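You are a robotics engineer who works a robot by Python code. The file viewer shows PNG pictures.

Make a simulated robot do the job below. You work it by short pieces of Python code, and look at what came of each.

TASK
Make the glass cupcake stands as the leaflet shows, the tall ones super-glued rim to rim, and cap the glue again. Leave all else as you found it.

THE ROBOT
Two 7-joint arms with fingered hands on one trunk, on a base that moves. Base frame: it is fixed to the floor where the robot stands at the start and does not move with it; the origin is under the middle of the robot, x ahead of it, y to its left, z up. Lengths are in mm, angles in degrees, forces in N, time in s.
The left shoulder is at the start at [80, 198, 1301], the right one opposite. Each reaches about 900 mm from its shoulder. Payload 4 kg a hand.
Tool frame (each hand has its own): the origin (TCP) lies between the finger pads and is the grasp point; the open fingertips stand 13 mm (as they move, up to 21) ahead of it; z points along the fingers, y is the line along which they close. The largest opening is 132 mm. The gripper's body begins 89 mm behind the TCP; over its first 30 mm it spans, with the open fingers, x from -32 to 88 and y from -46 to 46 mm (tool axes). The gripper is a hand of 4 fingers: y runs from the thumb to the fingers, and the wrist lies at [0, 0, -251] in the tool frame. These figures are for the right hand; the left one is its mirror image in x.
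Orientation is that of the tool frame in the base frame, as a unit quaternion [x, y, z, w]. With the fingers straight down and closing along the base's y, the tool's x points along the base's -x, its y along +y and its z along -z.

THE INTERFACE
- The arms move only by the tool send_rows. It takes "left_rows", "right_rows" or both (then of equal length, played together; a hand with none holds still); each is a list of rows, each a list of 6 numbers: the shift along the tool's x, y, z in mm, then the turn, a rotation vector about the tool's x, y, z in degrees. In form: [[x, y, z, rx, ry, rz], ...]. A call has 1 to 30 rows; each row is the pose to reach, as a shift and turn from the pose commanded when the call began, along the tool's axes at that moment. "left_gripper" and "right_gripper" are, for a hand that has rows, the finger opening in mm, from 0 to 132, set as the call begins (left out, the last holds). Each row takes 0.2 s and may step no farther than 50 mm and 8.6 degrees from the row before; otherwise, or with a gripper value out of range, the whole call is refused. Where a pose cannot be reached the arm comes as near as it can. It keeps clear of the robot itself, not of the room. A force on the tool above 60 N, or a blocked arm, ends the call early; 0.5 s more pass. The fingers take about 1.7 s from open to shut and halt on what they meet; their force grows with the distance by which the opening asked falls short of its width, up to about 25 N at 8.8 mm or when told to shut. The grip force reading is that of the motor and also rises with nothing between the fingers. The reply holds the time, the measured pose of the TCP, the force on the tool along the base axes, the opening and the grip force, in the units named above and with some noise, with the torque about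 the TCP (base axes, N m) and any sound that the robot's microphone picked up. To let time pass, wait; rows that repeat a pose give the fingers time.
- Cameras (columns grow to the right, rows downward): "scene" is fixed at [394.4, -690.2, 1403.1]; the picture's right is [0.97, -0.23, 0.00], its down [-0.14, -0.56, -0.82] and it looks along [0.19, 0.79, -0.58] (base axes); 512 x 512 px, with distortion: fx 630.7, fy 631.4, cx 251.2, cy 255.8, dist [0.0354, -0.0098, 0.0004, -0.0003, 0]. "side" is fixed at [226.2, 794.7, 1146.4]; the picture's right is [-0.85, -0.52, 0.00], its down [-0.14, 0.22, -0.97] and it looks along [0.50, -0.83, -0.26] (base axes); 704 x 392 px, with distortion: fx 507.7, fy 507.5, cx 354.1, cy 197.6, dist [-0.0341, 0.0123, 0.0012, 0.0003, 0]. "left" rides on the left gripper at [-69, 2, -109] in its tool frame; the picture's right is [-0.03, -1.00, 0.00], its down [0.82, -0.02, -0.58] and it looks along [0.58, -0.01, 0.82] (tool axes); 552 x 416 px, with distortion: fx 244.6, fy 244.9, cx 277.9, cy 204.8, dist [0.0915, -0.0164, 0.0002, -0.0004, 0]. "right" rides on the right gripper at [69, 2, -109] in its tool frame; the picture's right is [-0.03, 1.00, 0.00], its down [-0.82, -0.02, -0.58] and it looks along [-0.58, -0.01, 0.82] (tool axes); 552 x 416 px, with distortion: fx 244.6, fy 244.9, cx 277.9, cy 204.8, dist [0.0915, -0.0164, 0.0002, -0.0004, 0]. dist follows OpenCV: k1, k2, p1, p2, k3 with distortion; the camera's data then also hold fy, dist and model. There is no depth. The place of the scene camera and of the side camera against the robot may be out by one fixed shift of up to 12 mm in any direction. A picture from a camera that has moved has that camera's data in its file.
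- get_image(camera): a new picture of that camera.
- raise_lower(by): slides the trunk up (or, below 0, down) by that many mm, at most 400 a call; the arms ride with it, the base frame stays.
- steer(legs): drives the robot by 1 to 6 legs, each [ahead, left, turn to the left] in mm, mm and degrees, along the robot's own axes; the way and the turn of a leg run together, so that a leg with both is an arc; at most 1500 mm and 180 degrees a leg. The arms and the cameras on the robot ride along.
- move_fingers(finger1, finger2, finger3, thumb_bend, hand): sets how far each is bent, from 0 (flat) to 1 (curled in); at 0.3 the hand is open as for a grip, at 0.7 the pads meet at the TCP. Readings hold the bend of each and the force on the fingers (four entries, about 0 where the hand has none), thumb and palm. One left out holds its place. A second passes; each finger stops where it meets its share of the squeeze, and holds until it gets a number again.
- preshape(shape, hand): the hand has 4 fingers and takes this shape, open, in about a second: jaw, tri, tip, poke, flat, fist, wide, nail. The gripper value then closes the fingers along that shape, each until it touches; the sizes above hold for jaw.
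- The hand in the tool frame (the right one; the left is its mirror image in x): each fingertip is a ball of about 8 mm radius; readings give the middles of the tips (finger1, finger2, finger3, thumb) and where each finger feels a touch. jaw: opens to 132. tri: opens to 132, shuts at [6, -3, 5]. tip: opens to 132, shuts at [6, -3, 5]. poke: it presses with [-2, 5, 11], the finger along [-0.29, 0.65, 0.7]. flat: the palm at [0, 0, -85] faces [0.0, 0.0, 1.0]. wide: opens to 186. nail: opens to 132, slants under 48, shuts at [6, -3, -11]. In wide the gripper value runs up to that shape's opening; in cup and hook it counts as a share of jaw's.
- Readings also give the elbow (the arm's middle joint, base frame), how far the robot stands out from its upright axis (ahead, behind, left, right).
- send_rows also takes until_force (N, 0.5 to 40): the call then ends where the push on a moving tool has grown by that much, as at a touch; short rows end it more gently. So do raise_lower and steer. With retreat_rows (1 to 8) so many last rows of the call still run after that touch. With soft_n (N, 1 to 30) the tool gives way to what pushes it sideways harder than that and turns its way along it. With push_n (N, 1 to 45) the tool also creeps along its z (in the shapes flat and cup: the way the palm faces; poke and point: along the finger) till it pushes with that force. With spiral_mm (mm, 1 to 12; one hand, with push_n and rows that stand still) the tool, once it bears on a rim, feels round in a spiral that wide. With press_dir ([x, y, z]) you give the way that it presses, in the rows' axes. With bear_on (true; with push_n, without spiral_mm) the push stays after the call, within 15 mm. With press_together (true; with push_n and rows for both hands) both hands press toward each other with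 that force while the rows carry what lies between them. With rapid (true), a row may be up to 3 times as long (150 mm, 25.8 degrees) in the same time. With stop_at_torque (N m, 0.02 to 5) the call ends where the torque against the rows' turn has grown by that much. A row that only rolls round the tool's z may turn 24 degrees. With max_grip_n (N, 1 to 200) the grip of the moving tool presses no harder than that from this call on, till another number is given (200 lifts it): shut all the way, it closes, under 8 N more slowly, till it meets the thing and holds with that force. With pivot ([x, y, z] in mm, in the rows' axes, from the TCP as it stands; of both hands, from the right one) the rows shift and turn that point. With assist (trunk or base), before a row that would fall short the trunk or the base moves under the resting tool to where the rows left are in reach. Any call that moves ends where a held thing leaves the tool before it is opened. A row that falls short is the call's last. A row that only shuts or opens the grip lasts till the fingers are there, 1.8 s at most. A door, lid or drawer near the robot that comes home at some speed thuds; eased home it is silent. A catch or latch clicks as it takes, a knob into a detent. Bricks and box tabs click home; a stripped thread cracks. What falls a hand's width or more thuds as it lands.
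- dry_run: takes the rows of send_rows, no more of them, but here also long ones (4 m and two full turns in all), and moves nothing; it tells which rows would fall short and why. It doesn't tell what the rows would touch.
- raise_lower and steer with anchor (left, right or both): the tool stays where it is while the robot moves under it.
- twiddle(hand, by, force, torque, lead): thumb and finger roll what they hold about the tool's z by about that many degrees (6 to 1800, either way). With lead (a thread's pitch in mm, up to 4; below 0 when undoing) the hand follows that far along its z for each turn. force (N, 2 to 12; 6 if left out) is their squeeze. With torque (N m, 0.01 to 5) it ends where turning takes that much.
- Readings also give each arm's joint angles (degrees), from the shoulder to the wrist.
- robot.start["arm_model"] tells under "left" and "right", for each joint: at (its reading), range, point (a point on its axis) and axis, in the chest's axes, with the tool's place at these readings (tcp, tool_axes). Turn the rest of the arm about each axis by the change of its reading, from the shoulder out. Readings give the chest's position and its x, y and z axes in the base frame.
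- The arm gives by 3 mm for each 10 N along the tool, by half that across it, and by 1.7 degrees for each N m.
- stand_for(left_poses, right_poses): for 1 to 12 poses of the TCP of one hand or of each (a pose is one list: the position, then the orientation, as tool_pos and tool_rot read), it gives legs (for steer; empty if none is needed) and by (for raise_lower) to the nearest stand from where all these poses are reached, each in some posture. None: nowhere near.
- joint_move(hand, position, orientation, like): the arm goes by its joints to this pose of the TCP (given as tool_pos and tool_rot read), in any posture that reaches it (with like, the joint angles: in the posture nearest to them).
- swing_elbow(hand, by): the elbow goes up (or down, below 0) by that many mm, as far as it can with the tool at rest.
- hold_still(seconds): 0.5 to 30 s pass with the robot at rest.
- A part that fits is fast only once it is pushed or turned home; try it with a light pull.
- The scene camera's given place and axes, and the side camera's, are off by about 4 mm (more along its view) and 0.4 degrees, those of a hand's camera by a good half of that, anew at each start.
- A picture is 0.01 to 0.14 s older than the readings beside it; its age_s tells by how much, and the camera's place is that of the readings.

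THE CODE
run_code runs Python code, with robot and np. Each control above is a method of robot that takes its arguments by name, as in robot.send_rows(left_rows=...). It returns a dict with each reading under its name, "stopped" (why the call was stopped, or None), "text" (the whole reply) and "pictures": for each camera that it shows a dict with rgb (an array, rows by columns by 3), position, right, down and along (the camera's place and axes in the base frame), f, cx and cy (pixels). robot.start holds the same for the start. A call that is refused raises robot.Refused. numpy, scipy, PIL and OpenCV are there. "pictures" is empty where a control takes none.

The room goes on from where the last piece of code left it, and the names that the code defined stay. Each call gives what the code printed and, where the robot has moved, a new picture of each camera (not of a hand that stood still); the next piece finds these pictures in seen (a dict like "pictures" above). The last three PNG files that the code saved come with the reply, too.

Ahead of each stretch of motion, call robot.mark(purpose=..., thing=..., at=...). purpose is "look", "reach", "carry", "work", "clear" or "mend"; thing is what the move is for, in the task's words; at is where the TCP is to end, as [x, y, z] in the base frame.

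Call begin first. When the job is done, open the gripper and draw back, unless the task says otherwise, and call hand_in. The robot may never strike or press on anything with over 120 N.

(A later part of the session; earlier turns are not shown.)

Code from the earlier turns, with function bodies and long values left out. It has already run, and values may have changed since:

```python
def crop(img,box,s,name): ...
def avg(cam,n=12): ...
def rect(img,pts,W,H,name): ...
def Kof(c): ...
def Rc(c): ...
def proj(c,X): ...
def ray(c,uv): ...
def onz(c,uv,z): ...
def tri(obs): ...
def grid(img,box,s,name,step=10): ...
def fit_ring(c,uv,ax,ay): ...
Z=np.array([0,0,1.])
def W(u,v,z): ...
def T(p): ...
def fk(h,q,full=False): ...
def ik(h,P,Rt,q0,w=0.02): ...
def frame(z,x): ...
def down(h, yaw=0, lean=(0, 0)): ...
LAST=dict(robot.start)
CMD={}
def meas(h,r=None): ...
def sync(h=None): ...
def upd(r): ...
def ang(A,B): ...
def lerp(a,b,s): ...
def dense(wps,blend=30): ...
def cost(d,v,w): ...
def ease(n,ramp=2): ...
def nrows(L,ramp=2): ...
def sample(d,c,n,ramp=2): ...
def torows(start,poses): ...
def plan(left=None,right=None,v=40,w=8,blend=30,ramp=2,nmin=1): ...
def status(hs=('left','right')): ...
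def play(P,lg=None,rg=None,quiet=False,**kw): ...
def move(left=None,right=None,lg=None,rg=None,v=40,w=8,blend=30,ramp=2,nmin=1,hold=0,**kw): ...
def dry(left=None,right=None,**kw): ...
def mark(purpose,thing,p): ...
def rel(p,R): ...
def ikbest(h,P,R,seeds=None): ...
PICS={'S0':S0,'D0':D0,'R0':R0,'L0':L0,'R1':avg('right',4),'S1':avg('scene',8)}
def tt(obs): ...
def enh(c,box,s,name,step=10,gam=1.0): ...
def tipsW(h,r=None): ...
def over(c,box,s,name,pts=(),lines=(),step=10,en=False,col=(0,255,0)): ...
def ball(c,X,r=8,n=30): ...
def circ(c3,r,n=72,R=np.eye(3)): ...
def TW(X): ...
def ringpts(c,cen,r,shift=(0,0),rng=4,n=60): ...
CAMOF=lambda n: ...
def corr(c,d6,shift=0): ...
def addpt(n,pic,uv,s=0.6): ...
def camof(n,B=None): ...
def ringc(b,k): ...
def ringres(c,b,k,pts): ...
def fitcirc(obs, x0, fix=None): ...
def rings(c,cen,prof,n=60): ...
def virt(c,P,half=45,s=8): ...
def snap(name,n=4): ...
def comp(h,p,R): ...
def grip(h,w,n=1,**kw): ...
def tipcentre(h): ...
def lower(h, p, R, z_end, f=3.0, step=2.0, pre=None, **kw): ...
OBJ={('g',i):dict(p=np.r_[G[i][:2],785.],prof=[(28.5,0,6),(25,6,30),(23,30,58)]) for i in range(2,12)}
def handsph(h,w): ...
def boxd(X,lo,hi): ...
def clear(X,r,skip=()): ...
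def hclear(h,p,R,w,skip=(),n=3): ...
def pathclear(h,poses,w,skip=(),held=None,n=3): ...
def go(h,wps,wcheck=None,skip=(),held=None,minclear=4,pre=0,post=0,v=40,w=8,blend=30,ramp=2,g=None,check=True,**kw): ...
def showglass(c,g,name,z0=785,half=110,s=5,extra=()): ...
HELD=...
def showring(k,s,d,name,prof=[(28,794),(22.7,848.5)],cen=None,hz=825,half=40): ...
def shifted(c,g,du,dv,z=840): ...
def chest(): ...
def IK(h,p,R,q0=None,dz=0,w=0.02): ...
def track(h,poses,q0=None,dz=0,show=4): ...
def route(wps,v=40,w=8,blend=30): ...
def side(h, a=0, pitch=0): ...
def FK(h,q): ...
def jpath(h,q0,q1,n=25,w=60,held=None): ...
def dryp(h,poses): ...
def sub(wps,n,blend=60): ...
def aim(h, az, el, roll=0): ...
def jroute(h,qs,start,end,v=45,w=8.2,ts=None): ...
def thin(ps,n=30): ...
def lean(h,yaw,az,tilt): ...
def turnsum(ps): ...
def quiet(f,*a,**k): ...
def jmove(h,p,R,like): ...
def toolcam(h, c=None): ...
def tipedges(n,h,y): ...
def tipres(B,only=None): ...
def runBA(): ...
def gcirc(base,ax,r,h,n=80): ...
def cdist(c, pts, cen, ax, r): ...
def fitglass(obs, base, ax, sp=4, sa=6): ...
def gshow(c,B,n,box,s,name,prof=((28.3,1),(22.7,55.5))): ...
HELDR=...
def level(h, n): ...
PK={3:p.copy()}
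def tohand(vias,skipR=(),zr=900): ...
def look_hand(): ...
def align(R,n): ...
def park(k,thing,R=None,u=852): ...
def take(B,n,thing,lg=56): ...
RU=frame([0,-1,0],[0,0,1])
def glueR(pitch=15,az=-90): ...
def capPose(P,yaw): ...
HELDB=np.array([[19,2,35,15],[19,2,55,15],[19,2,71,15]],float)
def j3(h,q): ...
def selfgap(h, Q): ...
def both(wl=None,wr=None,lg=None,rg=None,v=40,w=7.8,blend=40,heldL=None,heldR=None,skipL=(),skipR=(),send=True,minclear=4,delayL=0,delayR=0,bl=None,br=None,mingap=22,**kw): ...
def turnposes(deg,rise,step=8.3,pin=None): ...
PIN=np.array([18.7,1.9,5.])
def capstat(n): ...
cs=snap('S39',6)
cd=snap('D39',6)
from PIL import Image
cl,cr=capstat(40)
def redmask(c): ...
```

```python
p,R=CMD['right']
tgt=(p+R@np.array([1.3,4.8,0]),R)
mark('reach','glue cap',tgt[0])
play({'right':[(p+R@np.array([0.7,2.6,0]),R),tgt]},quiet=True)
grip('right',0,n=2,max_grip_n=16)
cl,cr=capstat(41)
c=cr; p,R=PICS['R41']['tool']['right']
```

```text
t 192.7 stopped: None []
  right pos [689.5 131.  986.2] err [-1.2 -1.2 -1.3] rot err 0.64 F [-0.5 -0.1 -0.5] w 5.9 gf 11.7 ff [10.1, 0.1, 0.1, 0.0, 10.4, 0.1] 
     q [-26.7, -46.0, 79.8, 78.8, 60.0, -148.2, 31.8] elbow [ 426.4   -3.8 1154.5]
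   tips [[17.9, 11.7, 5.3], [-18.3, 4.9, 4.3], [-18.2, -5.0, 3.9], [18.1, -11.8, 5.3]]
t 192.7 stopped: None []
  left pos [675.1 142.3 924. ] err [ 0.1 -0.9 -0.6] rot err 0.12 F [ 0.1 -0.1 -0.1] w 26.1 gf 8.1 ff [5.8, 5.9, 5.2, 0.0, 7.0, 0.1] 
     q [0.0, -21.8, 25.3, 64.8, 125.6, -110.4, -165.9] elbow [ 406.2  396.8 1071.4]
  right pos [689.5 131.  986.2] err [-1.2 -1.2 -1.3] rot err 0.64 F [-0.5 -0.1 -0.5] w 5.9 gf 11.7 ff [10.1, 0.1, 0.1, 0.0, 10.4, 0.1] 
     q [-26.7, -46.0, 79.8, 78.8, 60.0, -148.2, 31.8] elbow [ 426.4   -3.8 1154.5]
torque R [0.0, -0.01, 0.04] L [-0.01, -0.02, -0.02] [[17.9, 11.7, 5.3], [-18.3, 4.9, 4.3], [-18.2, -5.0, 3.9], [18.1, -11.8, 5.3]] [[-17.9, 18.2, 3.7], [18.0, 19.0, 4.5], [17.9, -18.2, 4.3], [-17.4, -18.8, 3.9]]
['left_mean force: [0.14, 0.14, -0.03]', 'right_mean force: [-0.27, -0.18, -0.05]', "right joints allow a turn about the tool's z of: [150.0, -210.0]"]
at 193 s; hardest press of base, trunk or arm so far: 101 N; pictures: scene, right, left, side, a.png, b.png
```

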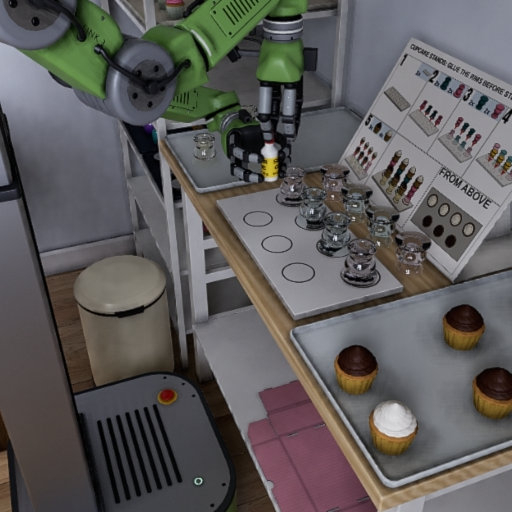

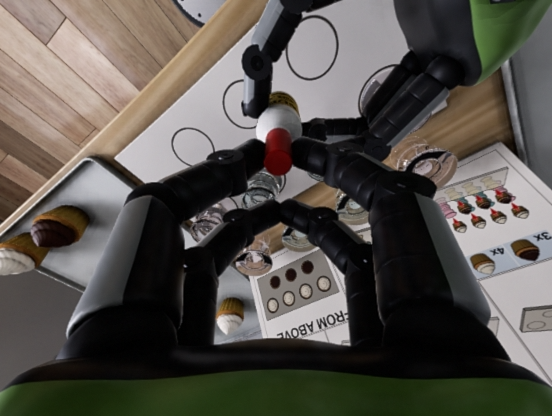

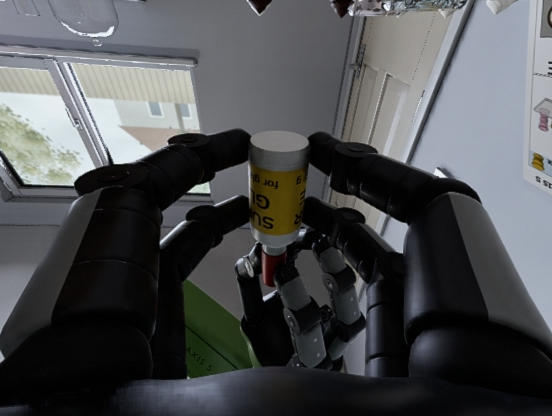

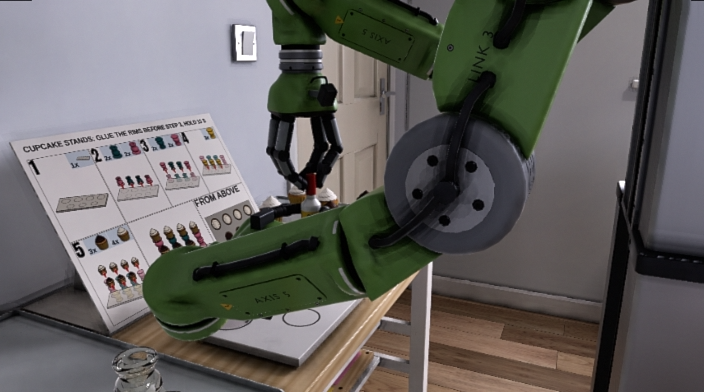

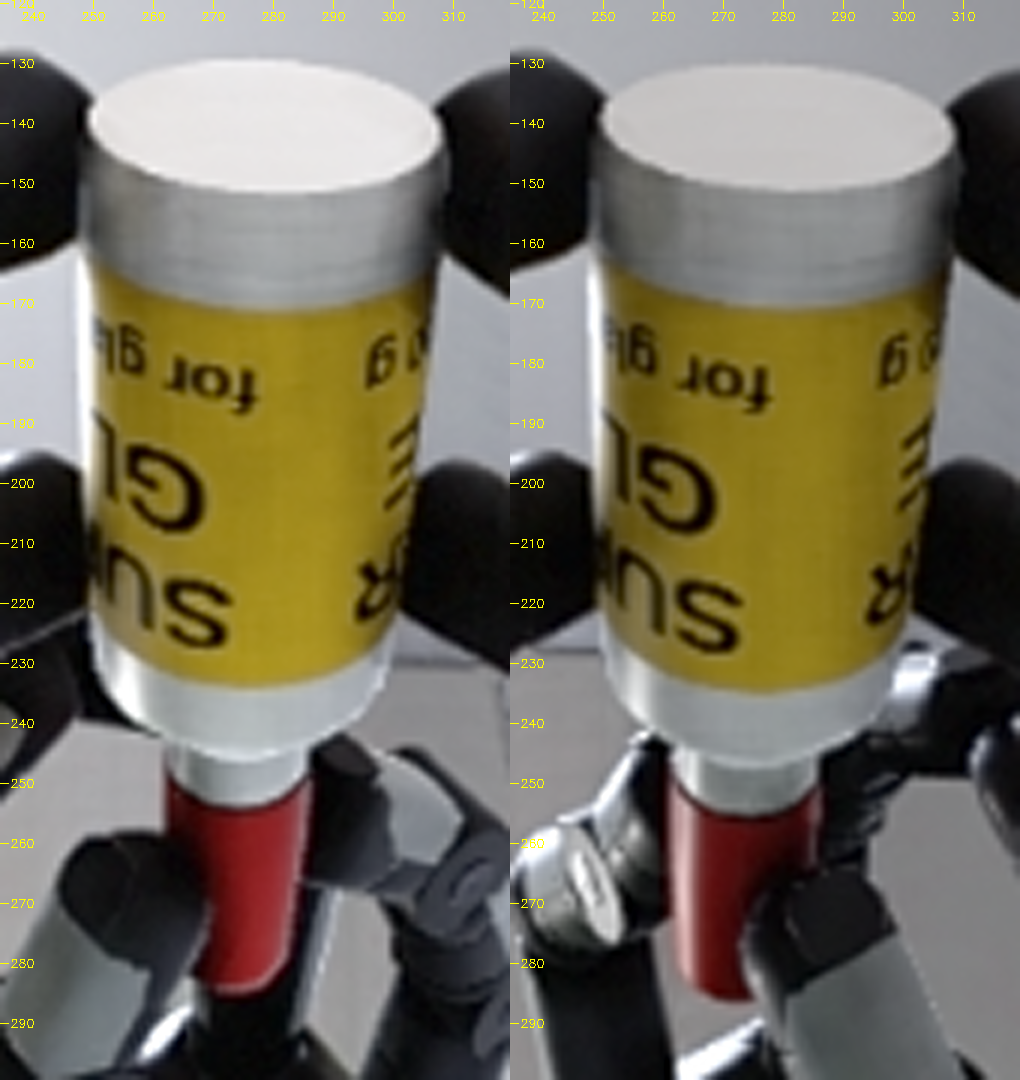

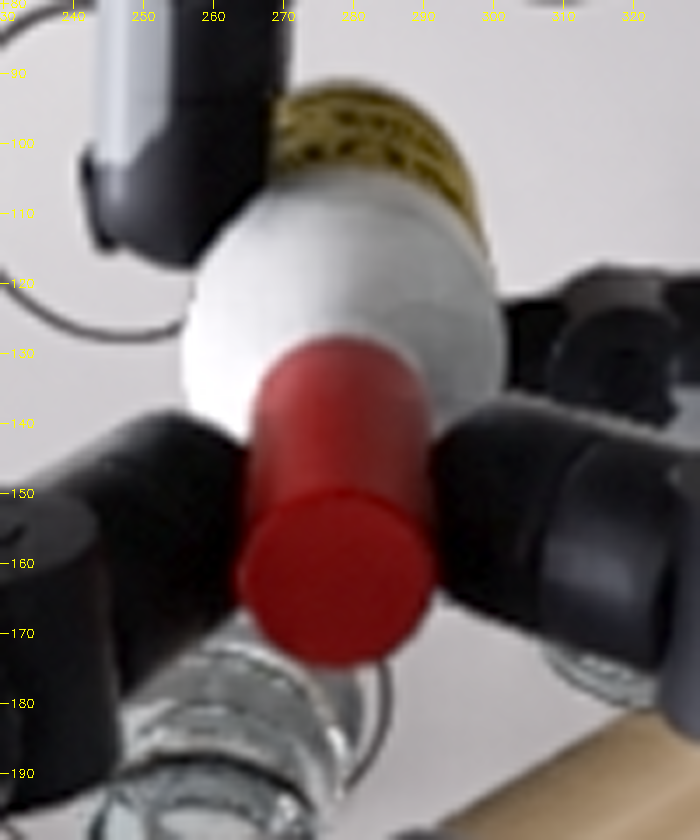

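```python
p,R=CMD['right']; CAP0=(p.copy(),R.copy())
mark('work','glue cap',p+[0,0,14])
r=play({'right':[(p+Z*1.2*(i+1),R) for i in range(12)]},until_force=11)
print([l for l in r['text'].split('\n') if 'tips' not in l and 'joint' not in l])
cl,cr=capstat(42)
```

```text
t 195.6 stopped: None ['heard: pop']
  right pos [690.4 130.8 999.8] err [-0.3 -1.4 -2.1] rot err 0.51 F [0.2 0.6 0.1] w 5.8 gf 6.4 ff [7.1, 0.1, 0.0, 0.0, 7.1, 0.1] 
     q [-26.6, -47.5, 83.7, 77.4, 61.8, -150.4, 33.6] elbow [ 428.1    2.1 1163.3]
['t: 195.6', 'left_tool_pos: [651.8, 226.5, 923.9]', 'left_tool_rot: [0.529, -0.469, 0.529, 0.47]', 'left_contact_force: [-0.4, -0.7, -0.5]', 'left_wrist_torque: [0.0, -0.02, 0.01]', 'left_width: 26.1', 'left_gripper_force: 7.5', 'left_shape: jaw', 'left_bend: [0.64, 0.63, 0.64, 0.62]', 'left_finger forces: [5.8, 6.1, 5.3, 0.1, 6.8, 0.1]', 'left_touch: [[-17.6, 12.8, 2.5], [18.7, 13.9, 2.2], [18.1, -13.0, 4.6], [-18.1, -13.6, 3.8]]', 'left_elbow: [352.7, 445.0, 1071.4]', 'right_tool_pos: [668.3, 217.1, 999.8]', 'right_tool_rot: [0.236, 0.972, -0.002, 0.001]', 'right_contact_force: [0.1, 0.6, 0.1]', 'right_wrist_torque: [0.02, 0.01, 0.01]', 'right_width: 5.8', 'right_gripper_force: 6.4', 'right_shape: tip', 'right_bend: [0.68, 0.71, 0.71, 0.68]', 'right_finger forces: [7.1, 0.1, 0.0, 0.0, 7.1, 0.1]', 'right_touch: [[18.5, 6.8, 5.2], -, -, [18.7, -6.9, 5.4]]', 'right_elbow: [424.4, 56.3, 1163.3]', 'trunk travel left (down, up): [-800.0, 40.0]', 'robot x, y, heading: [316.3, 231.7, 7.9]', 'stands out: [399.0, 275.0, 275.0, 329.0]', 'chest position: [317.4, 236.6, 1390.5]', 'chest axes: [[0.9913, 0.1319, -0.0009], [-0.1319, 0.9913, -0.0001], [0.0009, 0.0002, 1.0]]', 'heard: pop', 'hardest press of base, trunk or arm so far: 101 N', 'stops so far: 1']
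t 195.6 stopped: None ['heard: pop']
  left pos [675.2 142.2 923.9] err [ 0.2 -1.1 -0.7] rot err 0.21 F [-0.5 -0.6 -0.5] w 26.1 gf 7.5 ff [5.8, 6.1, 5.3, 0.1, 6.8, 0.1] 
     q [0.0, -21.8, 25.3, 64.8, 125.5, -110.4, -165.9] elbow [ 406.2  396.8 1071.4]
  right pos [690.4 130.8 999.8] err [-0.3 -1.4 -2.1] rot err 0.51 F [0.2 0.6 0.1] w 5.8 gf 6.4 ff [7.1, 0.1, 0.0, 0.0, 7.1, 0.1] 
     q [-26.6, -47.5, 83.7, 77.4, 61.8, -150.4, 33.6] elbow [ 428.1    2.1 1163.3]
torque R [0.02, 0.01, 0.01] L [0.0, -0.02, 0.01] [[17.9, 11.7, 5.3], [-18.0, 6.5, 3.7], [-18.3, -5.6, 4.0], [19.7, -12.0, 4.9]] [[-17.9, 18.2, 3.7], [18.0, 19.0, 4.5], [17.9, -18.2, 4.3], [-17.4, -18.8, 3.9]]
["right joints allow a turn about the tool's z of: [140.0, -210.0]"]
at 196 s; hardest press of base, trunk or arm so far: 101 N; pictures: scene, right, left, side, a.png, b.png
```

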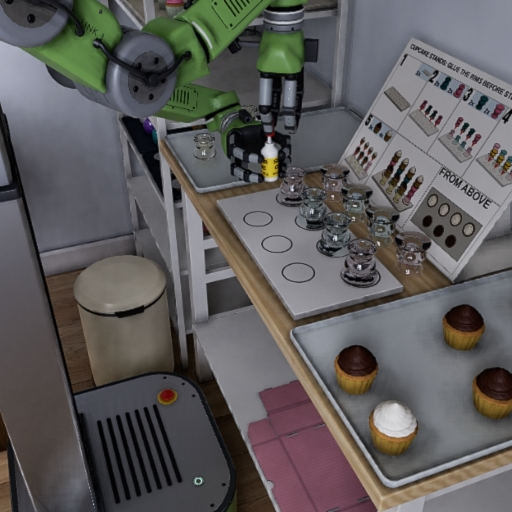

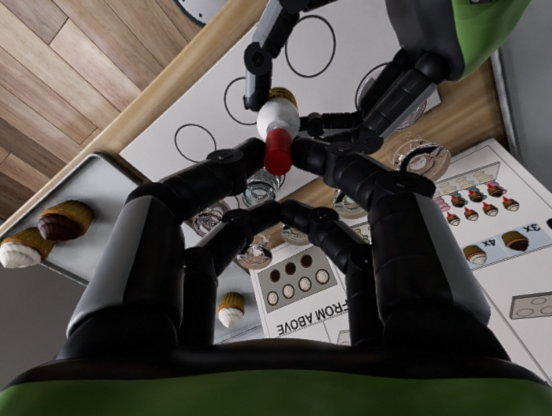

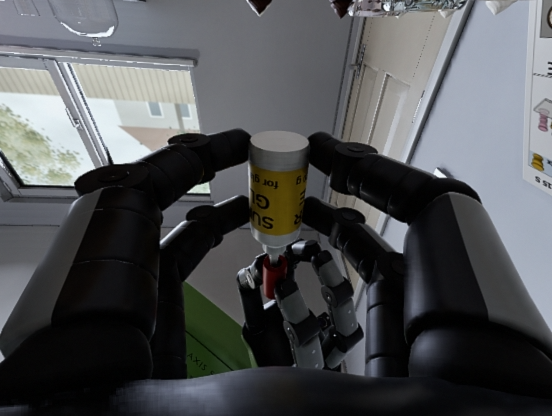

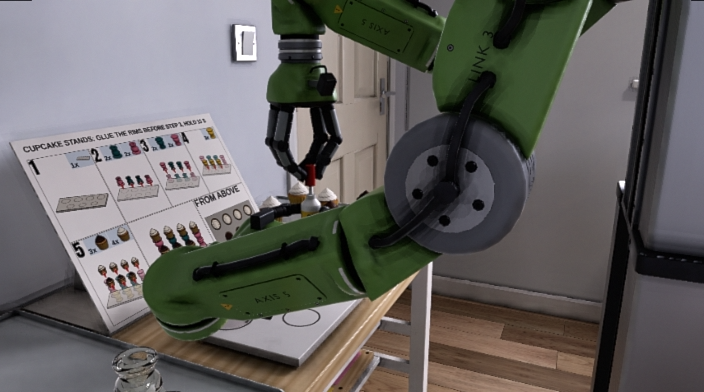

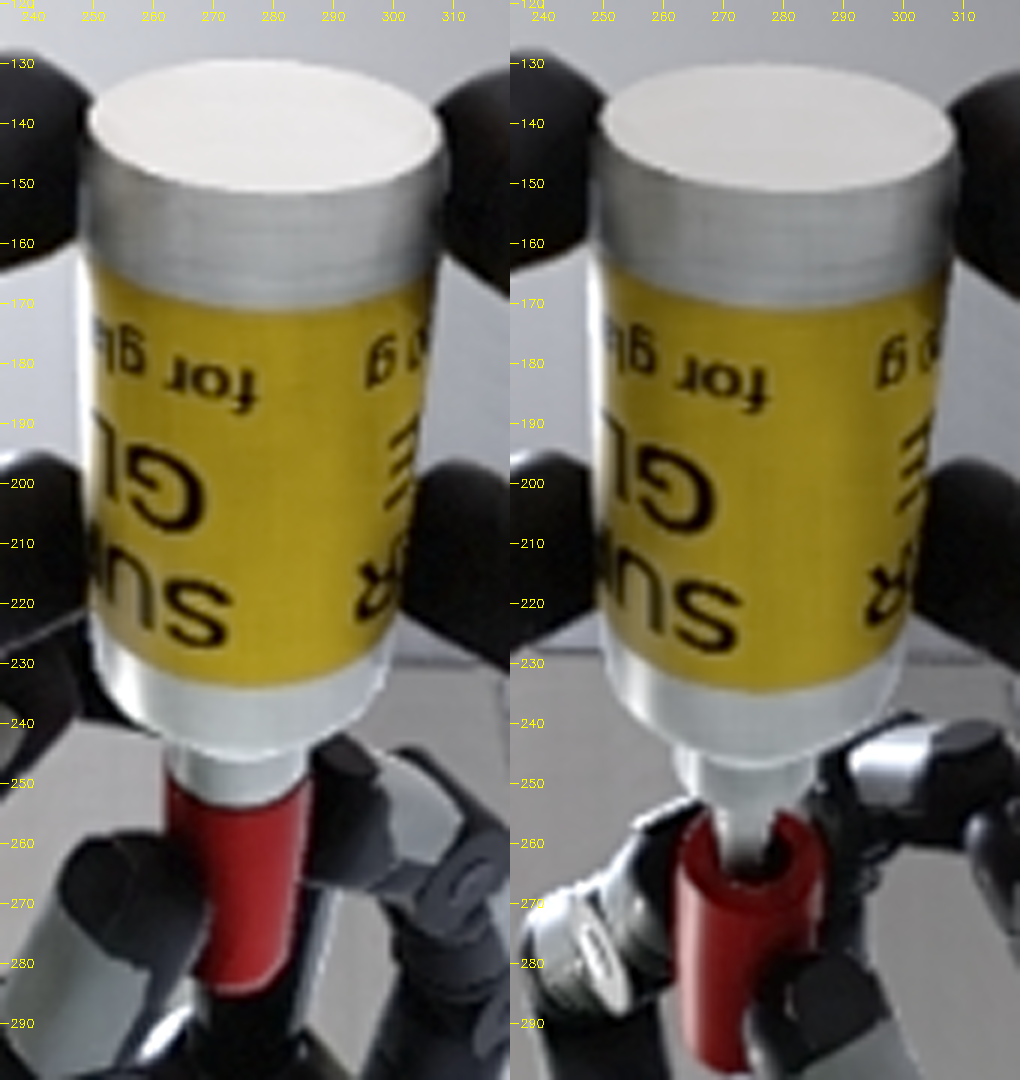

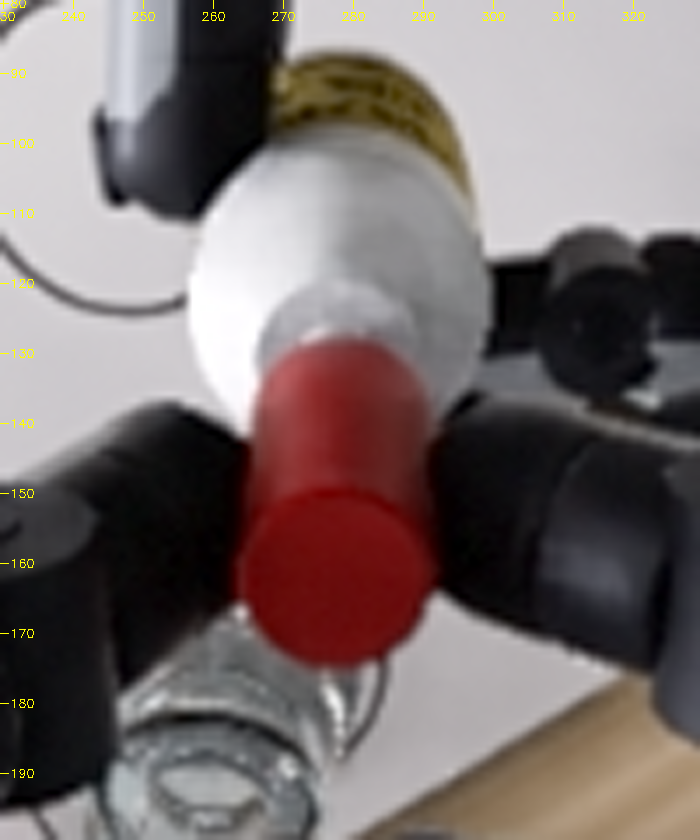

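```python
print(OBJ); print(HELDB, HELDR, HELD)
PIN=np.array([18.5,0,5.])
HELDC=np.array([[18.5,0,z,7.5] for z in (0,8,16)])
p,R=CMD['right']
for (u,v,yaw) in ((671,6,-35),(671,6,0),(660,-30,0),(680,-40,0),(665,30,-20)):
    a,Ra=capPose((u,v,793+18.3),yaw)
    print('---',u,v,yaw,a)
    P=both(wr=[(p+Z*25,R),(np.array([a[0],a[1]+50,985]),down('right',(yaw-35)/2)),(a+Z*70,Ra),(a+Z*6,Ra)],heldR=HELDC,send=False,blend=25)
```

```text
{('g', 2): {'p': array([653. , 462.7, 785. ]), 'prof': [(28.5, 0, 6), (25, 6, 30), (23, 30, 58)]}, ('g', 4): {'p': array([742.9, 415.7, 785. ]), 'prof': [(28.5, 0, 6), (25, 6, 30), (23, 30, 58)]}, ('g', 5): {'p': array([796.6, 574.6, 785. ]), 'prof': [(28.5, 0, 6), (25, 6, 30), (23, 30, 58)]}, ('g', 1): {'p': array([760. , -38.3, 793. ]), 'prof': [(28.5, 0, 6), (25, 6, 30), (23, 30, 58)]}, ('c', 'W1'): {'p': array([ 639.3, -333.2,  785. ]), 'prof': [(29, 0, 45), (18, 45, 65)]}, ('c', 'C1'): {'p': array([ 643.8, -235.1,  785. ]), 'prof': [(29, 0, 45), (18, 45, 65)]}, ('c', 'C2'): {'p': array([ 824.2, -214.9,  785. ]), 'prof': [(29, 0, 45), (18, 45, 65)]}, ('c', 'C3'): {'p': array([ 788.1, -330.9,  785. ]), 'prof': [(29, 0, 45), (18, 45, 65)]}, ('c', 'W2'): {'p': array([ 965.5, -192.9,  785. ]), 'prof': [(29, 0, 45), (18, 45, 65)]}, ('c', 'W3'): {'p': array([ 977.7, -341.5,  785. ]), 'prof': [(29, 0, 45), (18, 45, 65)]}, ('c', 'W4'): {'p': array([ 883.2, -312.6,  785. ]), 'prof': [(29, 0, 45), (18, 45, 65)]}, ('g', 7): {'p': array([760.9,  51.7, 793. ]), 'prof': [(28.5, 0, 6), (25, 6, 30), (23, 30, 58)]}, ('g', 6): {'p': array([760.5, 141.6, 793. ]), 'prof': [(28.5, 0, 6), (25, 6, 30), (23, 30, 58)]}, ('g', 8): {'p': array([760.1, 231.6, 793. ]), 'prof': [(28.5, 0, 6), (25, 6, 30), (23, 30, 58)]}, ('p', 3): {'p': array([853.5, -37.5, 783.5]), 'prof':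 [(25, 0, 50), (28.5, 50, 58)]}, ('p', 0): {'p': array([850.6, 230.4, 783.5]), 'prof': [(25, 0, 50), (28.5, 50, 58)]}, ('p', 1): {'p': array([852.2, 140.1, 783.5]), 'prof': [(25, 0, 50), (28.5, 50, 58)]}, ('p', 2): {'p': array([852.7,  52.8, 783.5]), 'prof': [(25, 0, 50), (28.5, 50, 58)]}}
[[19.  2. 35. 15.]
 [19.  2. 55. 15.]
 [19.  2. 71. 15.]] [[  0.   0.  42.  12.]
 [ 14.   0.  42.   9.]
 [-14.   0.  42.   9.]
 [  0.  14.  42.   9.]
 [  0. -14.  42.   9.]
 [  0.   0.  16.  25.]
 [ 20.   0.  -4.   9.]
 [-20.   0.  -4.   9.]] [[  0.   0.  45.  14.]
 [ 20.   0.  44.   9.]
 [-20.   0.  44.   9.]
 [  0.  20.  44.   9.]
 [  0. -20.  44.   9.]
 [ 14.  14.  44.   9.]
 [-14.  14.  44.   9.]
 [ 14. -14.  44.   9.]
 [-14. -14.  44.   9.]
 [  0.   0.  28.  25.]]
--- 671 6 -35 [686.2  -4.6 816.3]
right 10 rows [(5.8, 'table'), (19.4, ('g', 7)), (27.8, ('g', 1))] column gap 25 end q [   1.  -36.   41.   88.   38. -115.  -18.]
hand to hand [43. 48. 50. 60. 63.] min after 63.0
['every row is in reach']
--- 671 6 0 [689.5   6.  816.3]
right 9 rows [(5.8, 'table'), (21.0, ('g', 1)), (22.0, ('g', 7))] column gap 28 end q [  -1.  -31.   33.   93.   40. -118.  -49.]
hand to hand [44. 47. 51. 56. 57.] min after 57.0
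['every row is in reach']
--- 660 -30 0 [678.5 -30.  816.3]
right 10 rows [(5.8, 'table'), (30.1, ('g', 1)), (44.0, ('g', 7))] column gap 17 end q [   7.  -30.   30.   97.   40. -118.  -56.]
hand to hand [44. 50. 58. 75. 87.] min after 87.0
['every row is in reach']
--- 680 -40 0 [698.5 -40.  816.3]
right 10 rows [(5.8, 'table'), (11.0, ('g', 1)), (35.9, ('g', 7))] column gap 19 end q [   8.  -27.   30.   94.   40. -119.  -57.]
hand to hand [44. 50. 60. 78. 95.] min after 95.0
['every row is in reach']
--- 665 30 -20 [682.4  23.7 816.3]
right 9 rows [(5.8, 'table'), (17.1, ('g', 7)), (41.6, ('g', 1))] column gap 35 end q [  -5.  -35.   40.   89.   38. -115.  -26.]
hand to hand [43. 44. 42. 40. 39.] min after 39.0
['every row is in reach']
at 196 s; hardest press of base, trunk or arm so far: 101 N; pictures: scene, side
```

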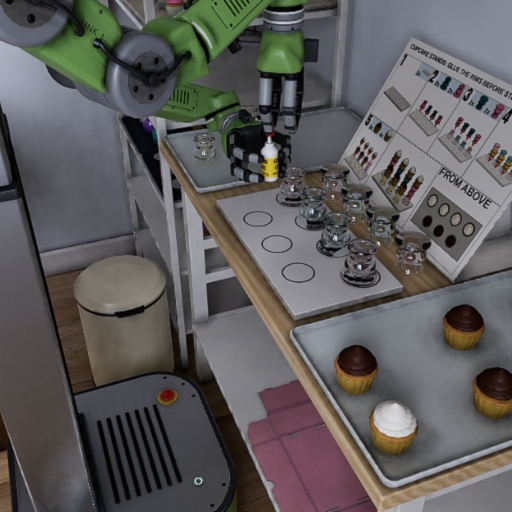

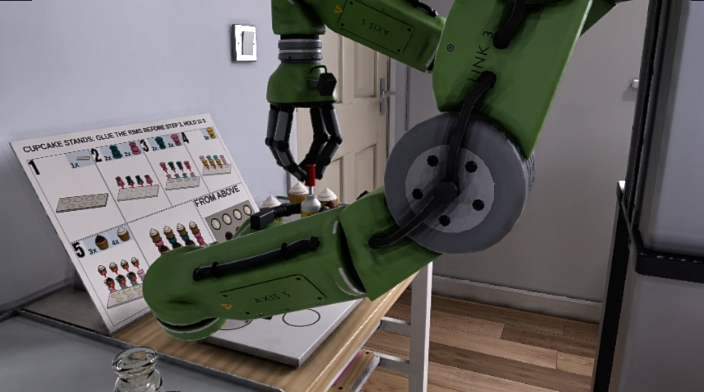

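```python
p,R=CMD['right']
CAPXY=(657,25); CAPYAW=-10
a,Ra=capPose((*CAPXY,793+18.3),CAPYAW)
wr=[(p+Z*30,R),(np.array([a[0]+6,a[1]+45,1005]),down('right',-22)),(a+Z*90,Ra),(a+Z*7,Ra)]
P=both(wr=wr,heldR=HELDC,send=False,blend=18,v=35)
for q,Rq in P['right']: print(np.round(q+Rq@np.array([18.5,0,23.3]),1))
```

```text
right 11 rows [(6.8, 'table'), (29.4, ('g', 7)), (43.3, ('g', 1))] column gap 35 end q [  -5.  -34.   35.   94.   39. -117.  -35.]
hand to hand [42. 56. 53. 60. 54.] min after 52.0
['every row is in reach']
[675.6 142.8 989. ]
[ 673.9  133.2 1003.9]
[668.8 102.6 992.9]
[664.2  74.3 977.6]
[661.7  58.3 950.3]
[659.7  44.2 921.9]
[657.7  30.4 893.3]
[657.   25.  862.6]
[657.   25.  831.3]
[657.   25.  810.4]
[657.  25. 800.]
at 196 s; hardest press of base, trunk or arm so far: 101 N; pictures: scene, side
```

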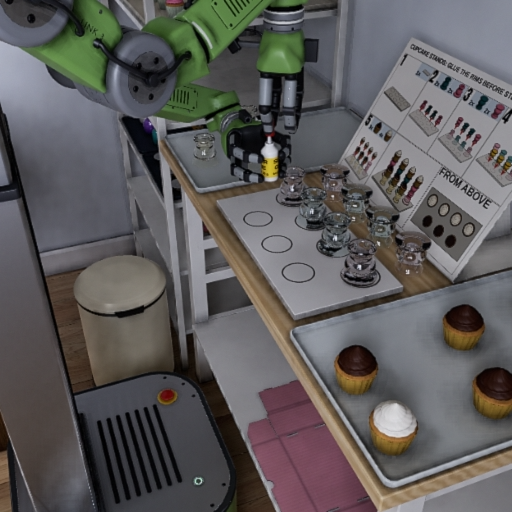

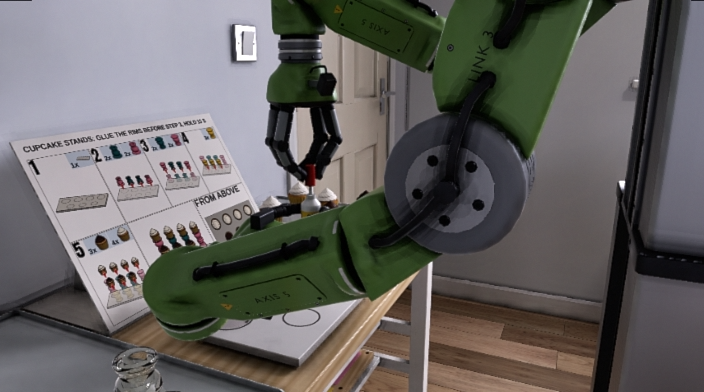

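```python
p,R=CMD['right']
save=CMD['right']; CMD['right']=(p+Z*30,R)
P=both(wr=[(np.array([a[0]+8,a[1]+55,1022]),down('right',-25)),(a+Z*90,Ra),(a+Z*7,Ra)],heldR=HELDC,send=False,blend=30,v=35)
CMD['right']=save
poses=[(p+Z*8,R),(p+Z*20,R),(p+Z*29,R)]+P['right']
print('gap',selfgap('right',quiet(track,'right',poses)).min())
for q,Rq in poses: print(np.round(q+Rq@np.array([18.5,0,23.3]),1))
assert selfgap('right',quiet(track,'right',poses)).min()>22
mark('carry','glue cap',a)
r=play({'right':poses}); print([l for l in r['text'].split('\n') if 'leant' in l])
cl=snap('L43',6); cr=snap('R43',6); cs=snap('S43',6)
Image.fromarray(np.hstack([over(cl,(235,120,320,300),6,None,en=0.7),over(cr,(235,60,320,240),6,None,en=0.7)])).save('a.png')
```

```text
right 10 rows [(6.8, 'table'), (29.4, ('g', 7)), (43.3, ('g', 1))] column gap 35 end q [  -5.  -34.   35.   94.   39. -117.  -35.]
hand to hand [58. 59. 62. 55. 52.] min after 51.0
['every row is in reach']
gap 34.70477453758036
[675.6 142.8 986.6]
[675.6 142.8 998.6]
[ 675.6  142.8 1007.6]
[ 673.8  131.6 1006.7]
[ 670.2  109.1 1002.8]
[665.7  80.3 985.8]
[662.9  63.3 957.2]
[660.5  48.  927.6]
[658.3  33.4 897.7]
[657.1  25.6 865.7]
[657.   25.  832.9]
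[657.  25. 811.]
[657.  25. 800.]
t 198.7 stopped: None []
  right pos [674.3  20.2 822.6] err [-0.9 -1.6 -0.7] rot err 0.36 F [0.4 1.6 0.2] w 6.3 gf 7.6 ff [11.2, 0.0, 0.0, 0.0, 11.2, 0.0] 
     q [-5.1, -34.8, 36.3, 93.8, 39.1, -117.2, -35.6] elbow [ 367.2   -7.5 1084.1]
[]
at 199 s; hardest press of base, trunk or arm so far: 101 N; pictures: scene, right, left, side, a.png
```

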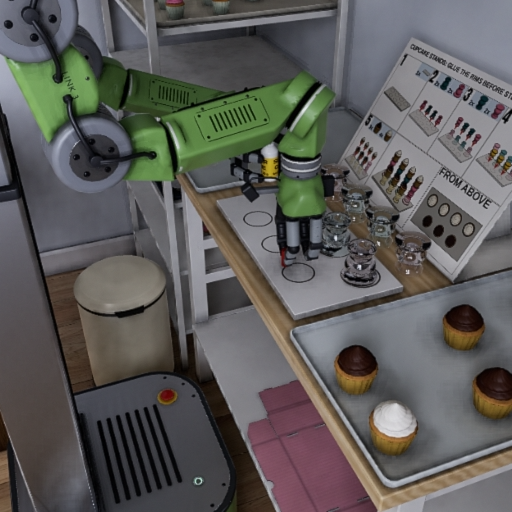

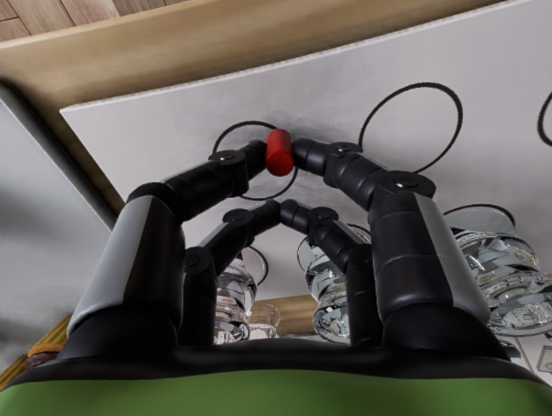

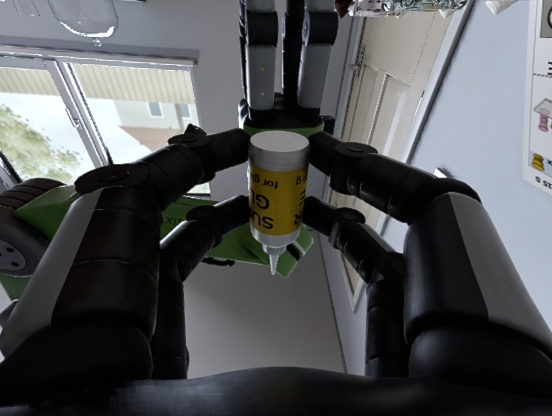

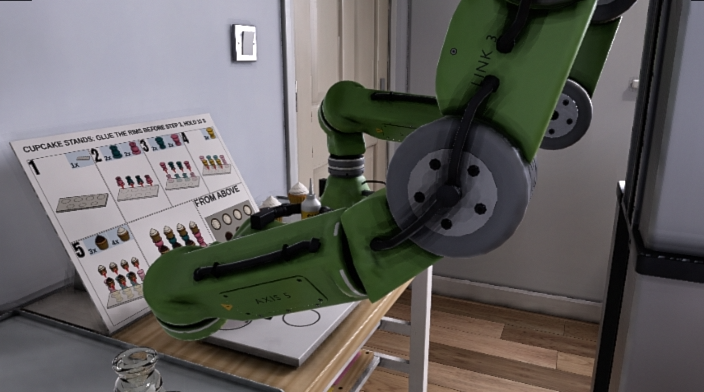

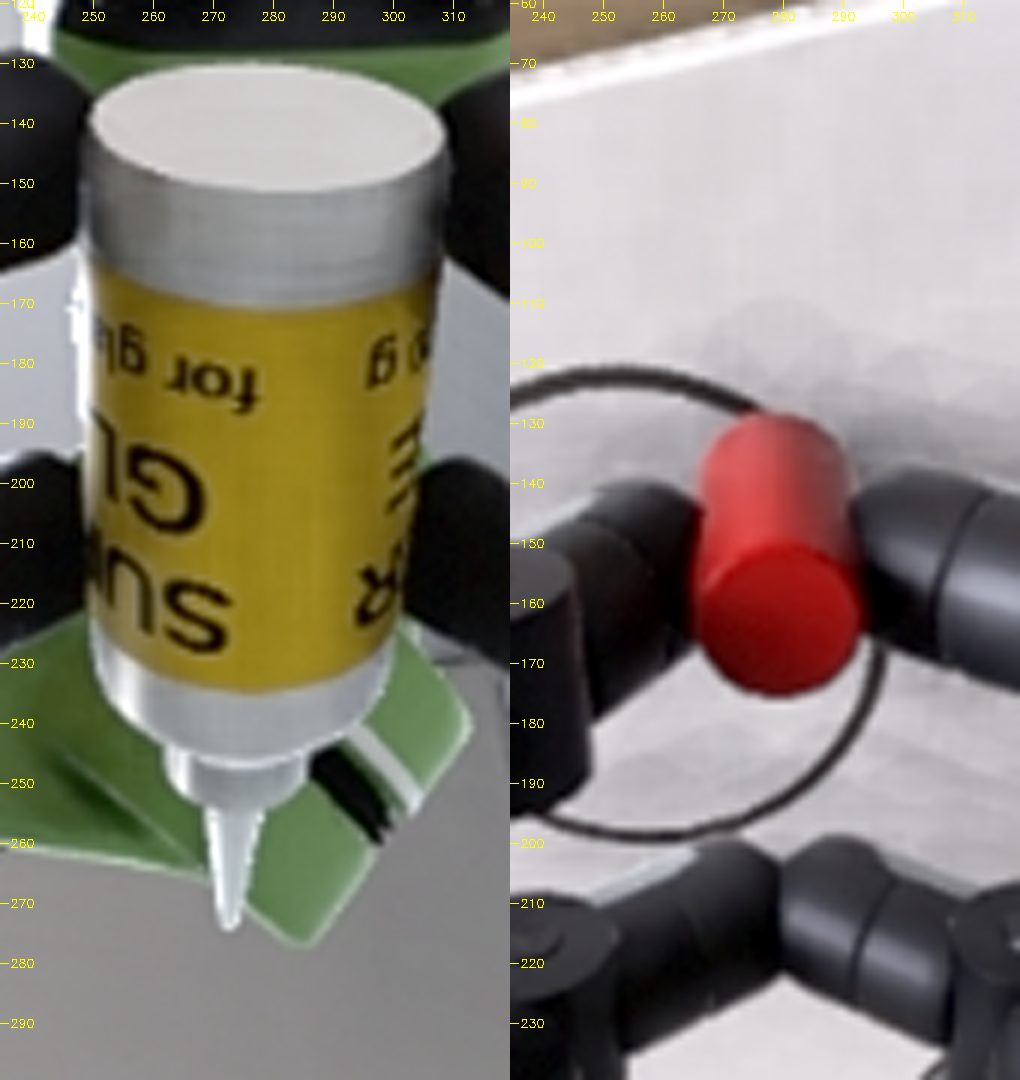

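```python
p,R=CMD['right']
r=play({'right':[(p-Z*1.2*(i+1),R) for i in range(9)]},until_force=1.6)
cr=snap('R44',4); cs=snap('S44',6)
pm,Rm=meas('right'); print('cap bottom',pm+Rm@np.array([18.5,0,23.3]))
over(cr,(235,100,320,200),7,'a.png',en=0.7)
```

```text
t 201.1 stopped: stopped in row 9 (right hand): the force on the tool changed by as much as was asked; the commanded pose now lies on the row's line, as far along as the tool got []
  right pos [674.6  20.7 814. ] err [0. 0. 0.] rot err 0.00 F [ 1.3 -0.6  2. ] w 5.4 gf 8.3 ff [8.5, 0.1, 0.0, 0.0, 9.0, 0.0] 
     q [-5.2, -34.2, 35.2, 93.0, 38.1, -115.3, -36.5] elbow [ 367.5   -7.6 1077.7]
cap bottom [656.4  23.8 790.7]
at 201 s; hardest press of base, trunk or arm so far: 101 N; pictures: scene, right, left, side, a.png
```

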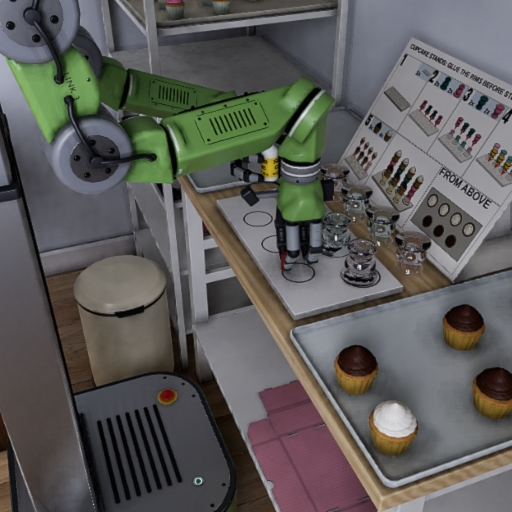

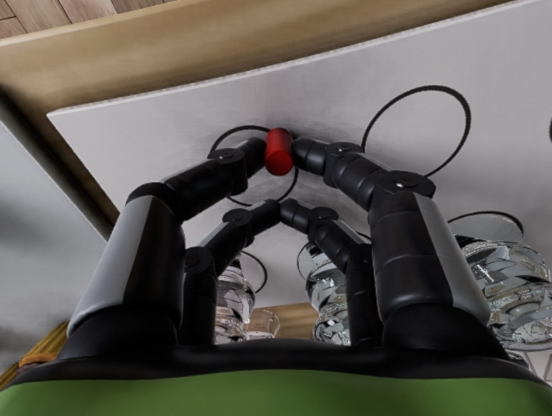

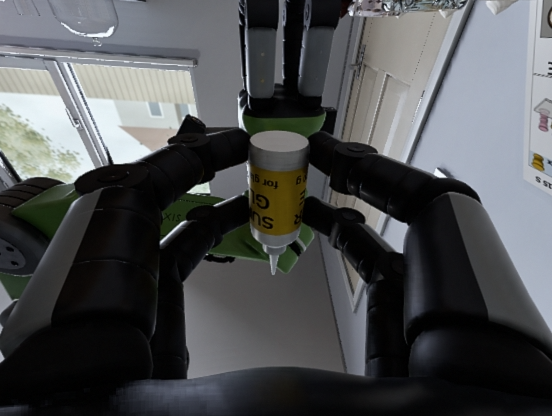

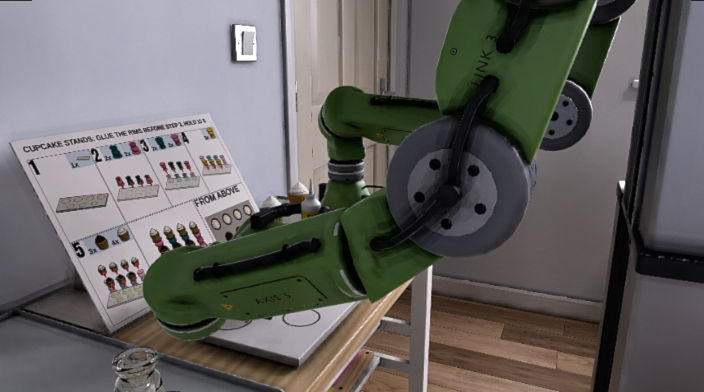

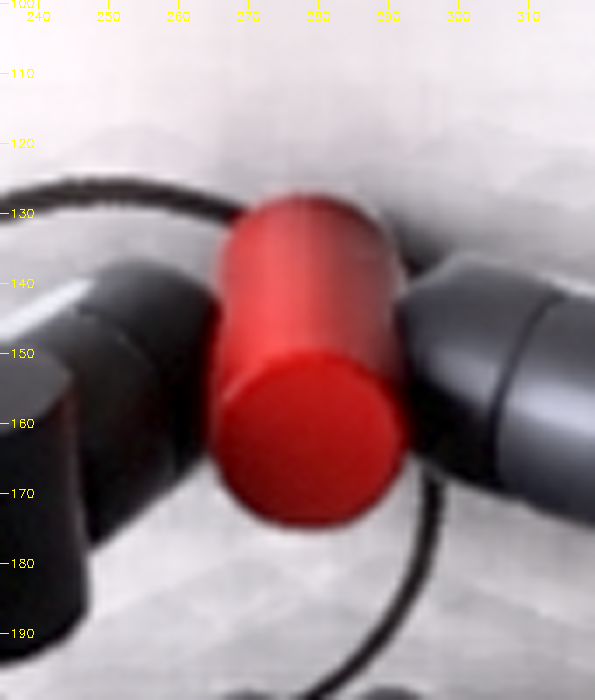

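```python
mark('clear','glue cap',CMD['right'][0])
CAPREL=meas('right')
grip('right',34,n=2)
cr=snap('R45',4); cs=snap('S45',8); cd=snap('D45',8); cl=snap('L45',6)
p,R=meas('left')
tip=p+R@np.array([63,0,3.])
print(proj(cs,TW([tip])),proj(cd,TW([tip])),proj(cl,TW([tip])))
Image.fromarray(np.hstack([over(cs,(245,125,295,190),12,None,en=0.8,pts=proj(cs,TW([tip]))),over(cd,(287,160,337,225),12,None,en=0.8,pts=proj(cd,TW([tip])))])).save('a.png')
over(cr,(235,100,320,200),7,'b.png',en=0.7)
```

```text
t 202.6 stopped: None []
  right pos [674.   21.1 815.1] err [-0.7  0.4  1.1] rot err 0.00 F [-0.5 -0.2 -0.8] w 32.8 gf 0.0 ff [0.0, 0.0, 0.0, 0.0, 0.1, 0.0] 
     q [-5.1, -34.2, 35.2, 93.0, 38.1, -115.2, -36.7] elbow [ 367.5   -7.6 1077.7]
   tips [[18.5, 25.2, 5.0], [-17.3, 24.1, 5.9], [-17.6, -25.8, 6.6], [18.8, -25.1, 5.2]]
[[270.2 130. ]] [[310.5 178.4]] [[274.5 268.8]]
at 203 s; hardest press of base, trunk or arm so far: 101 N; pictures: scene, right, side, a.png, b.png
```

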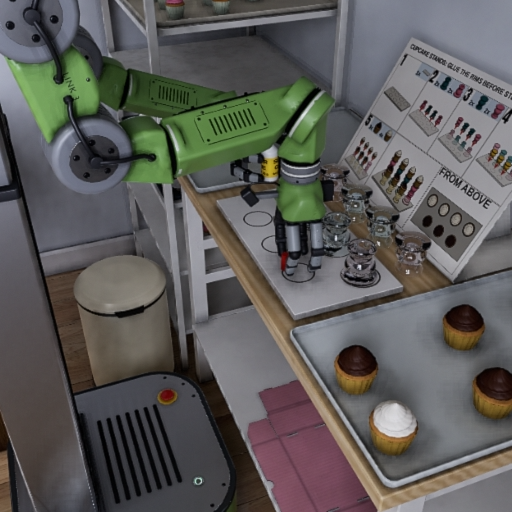

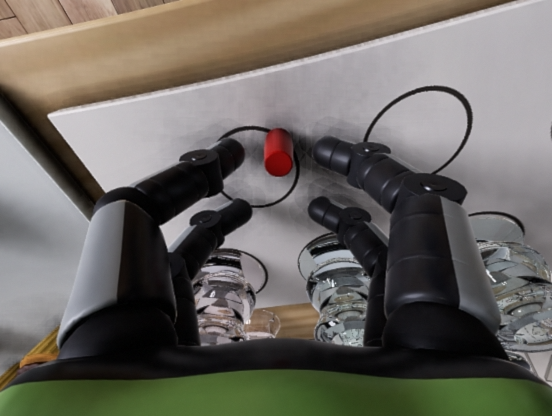

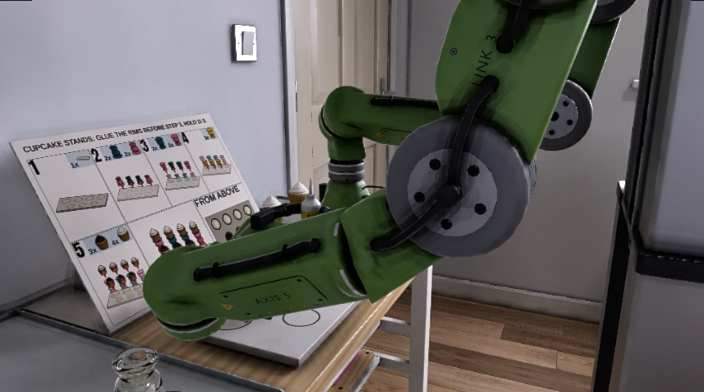

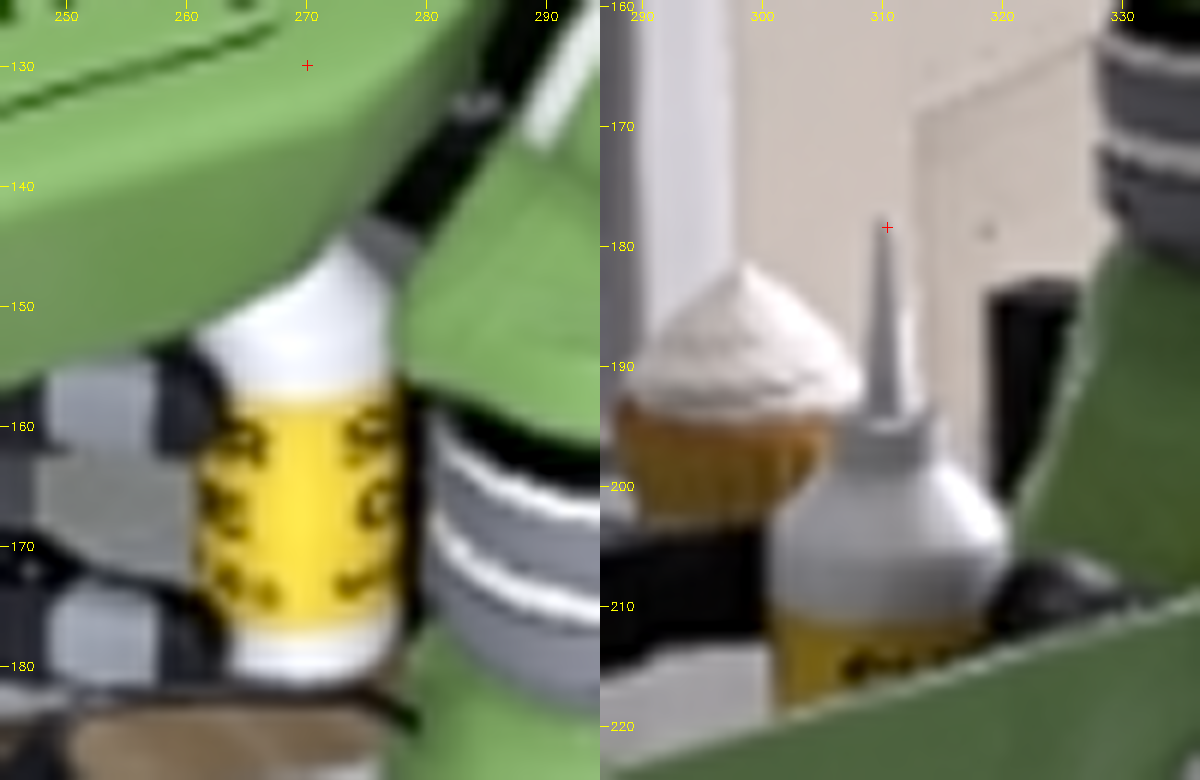

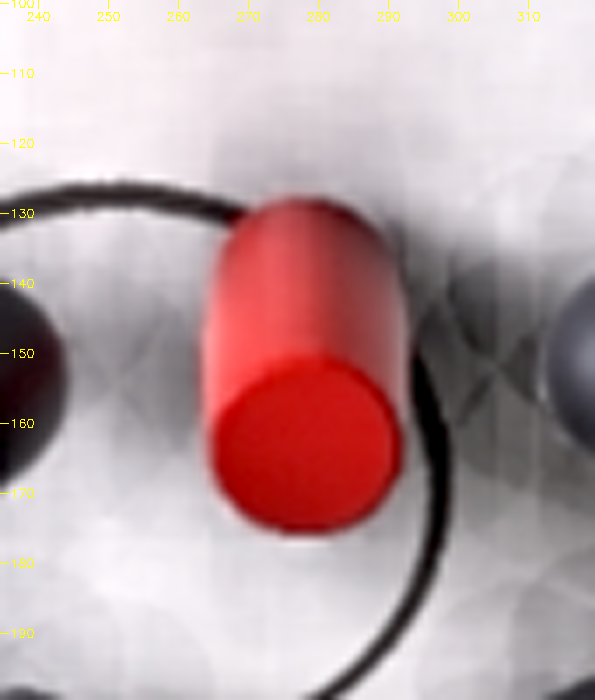

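```python
X,res=tt([(cd,(310.3,177.6)),(cl,(272.5,273.3))]); pl,Rl=meas('left'); print(X,res,'tool',Rl.T@(X-pl))
NOZ=Rl.T@(X-pl)
ct=T(onz(cr,(278.2,163.1),821.5)); print('cap top',ct)
OBJ[('cap',0)]={'p':np.array([656.3,23.8,793.]),'prof':[(7.5,0,30)]}
print(PK)
print(RU, glueR(15))
```

```text
[674.1 141.3 988.7] [0.1 0.1] tool [64.8  1.1  0.8]
cap top [657.9  23.8 821.5]
{3: array([853.5, -37.5, 830.3]), 0: array([850.6, 230.4, 829.7]), 1: array([852.2, 140.1, 829.9]), 2: array([852.7,  52.8, 829.5])}
[[ 0. -1.  0.]
 [ 0.  0. -1.]
 [ 1.  0.  0.]] [[-0.   1.   0. ]
 [ 0.3  0.  -1. ]
 [-1.   0.  -0.3]]
at 203 s; hardest press of base, trunk or arm so far: 101 N; pictures: none, as the robot has not moved
```

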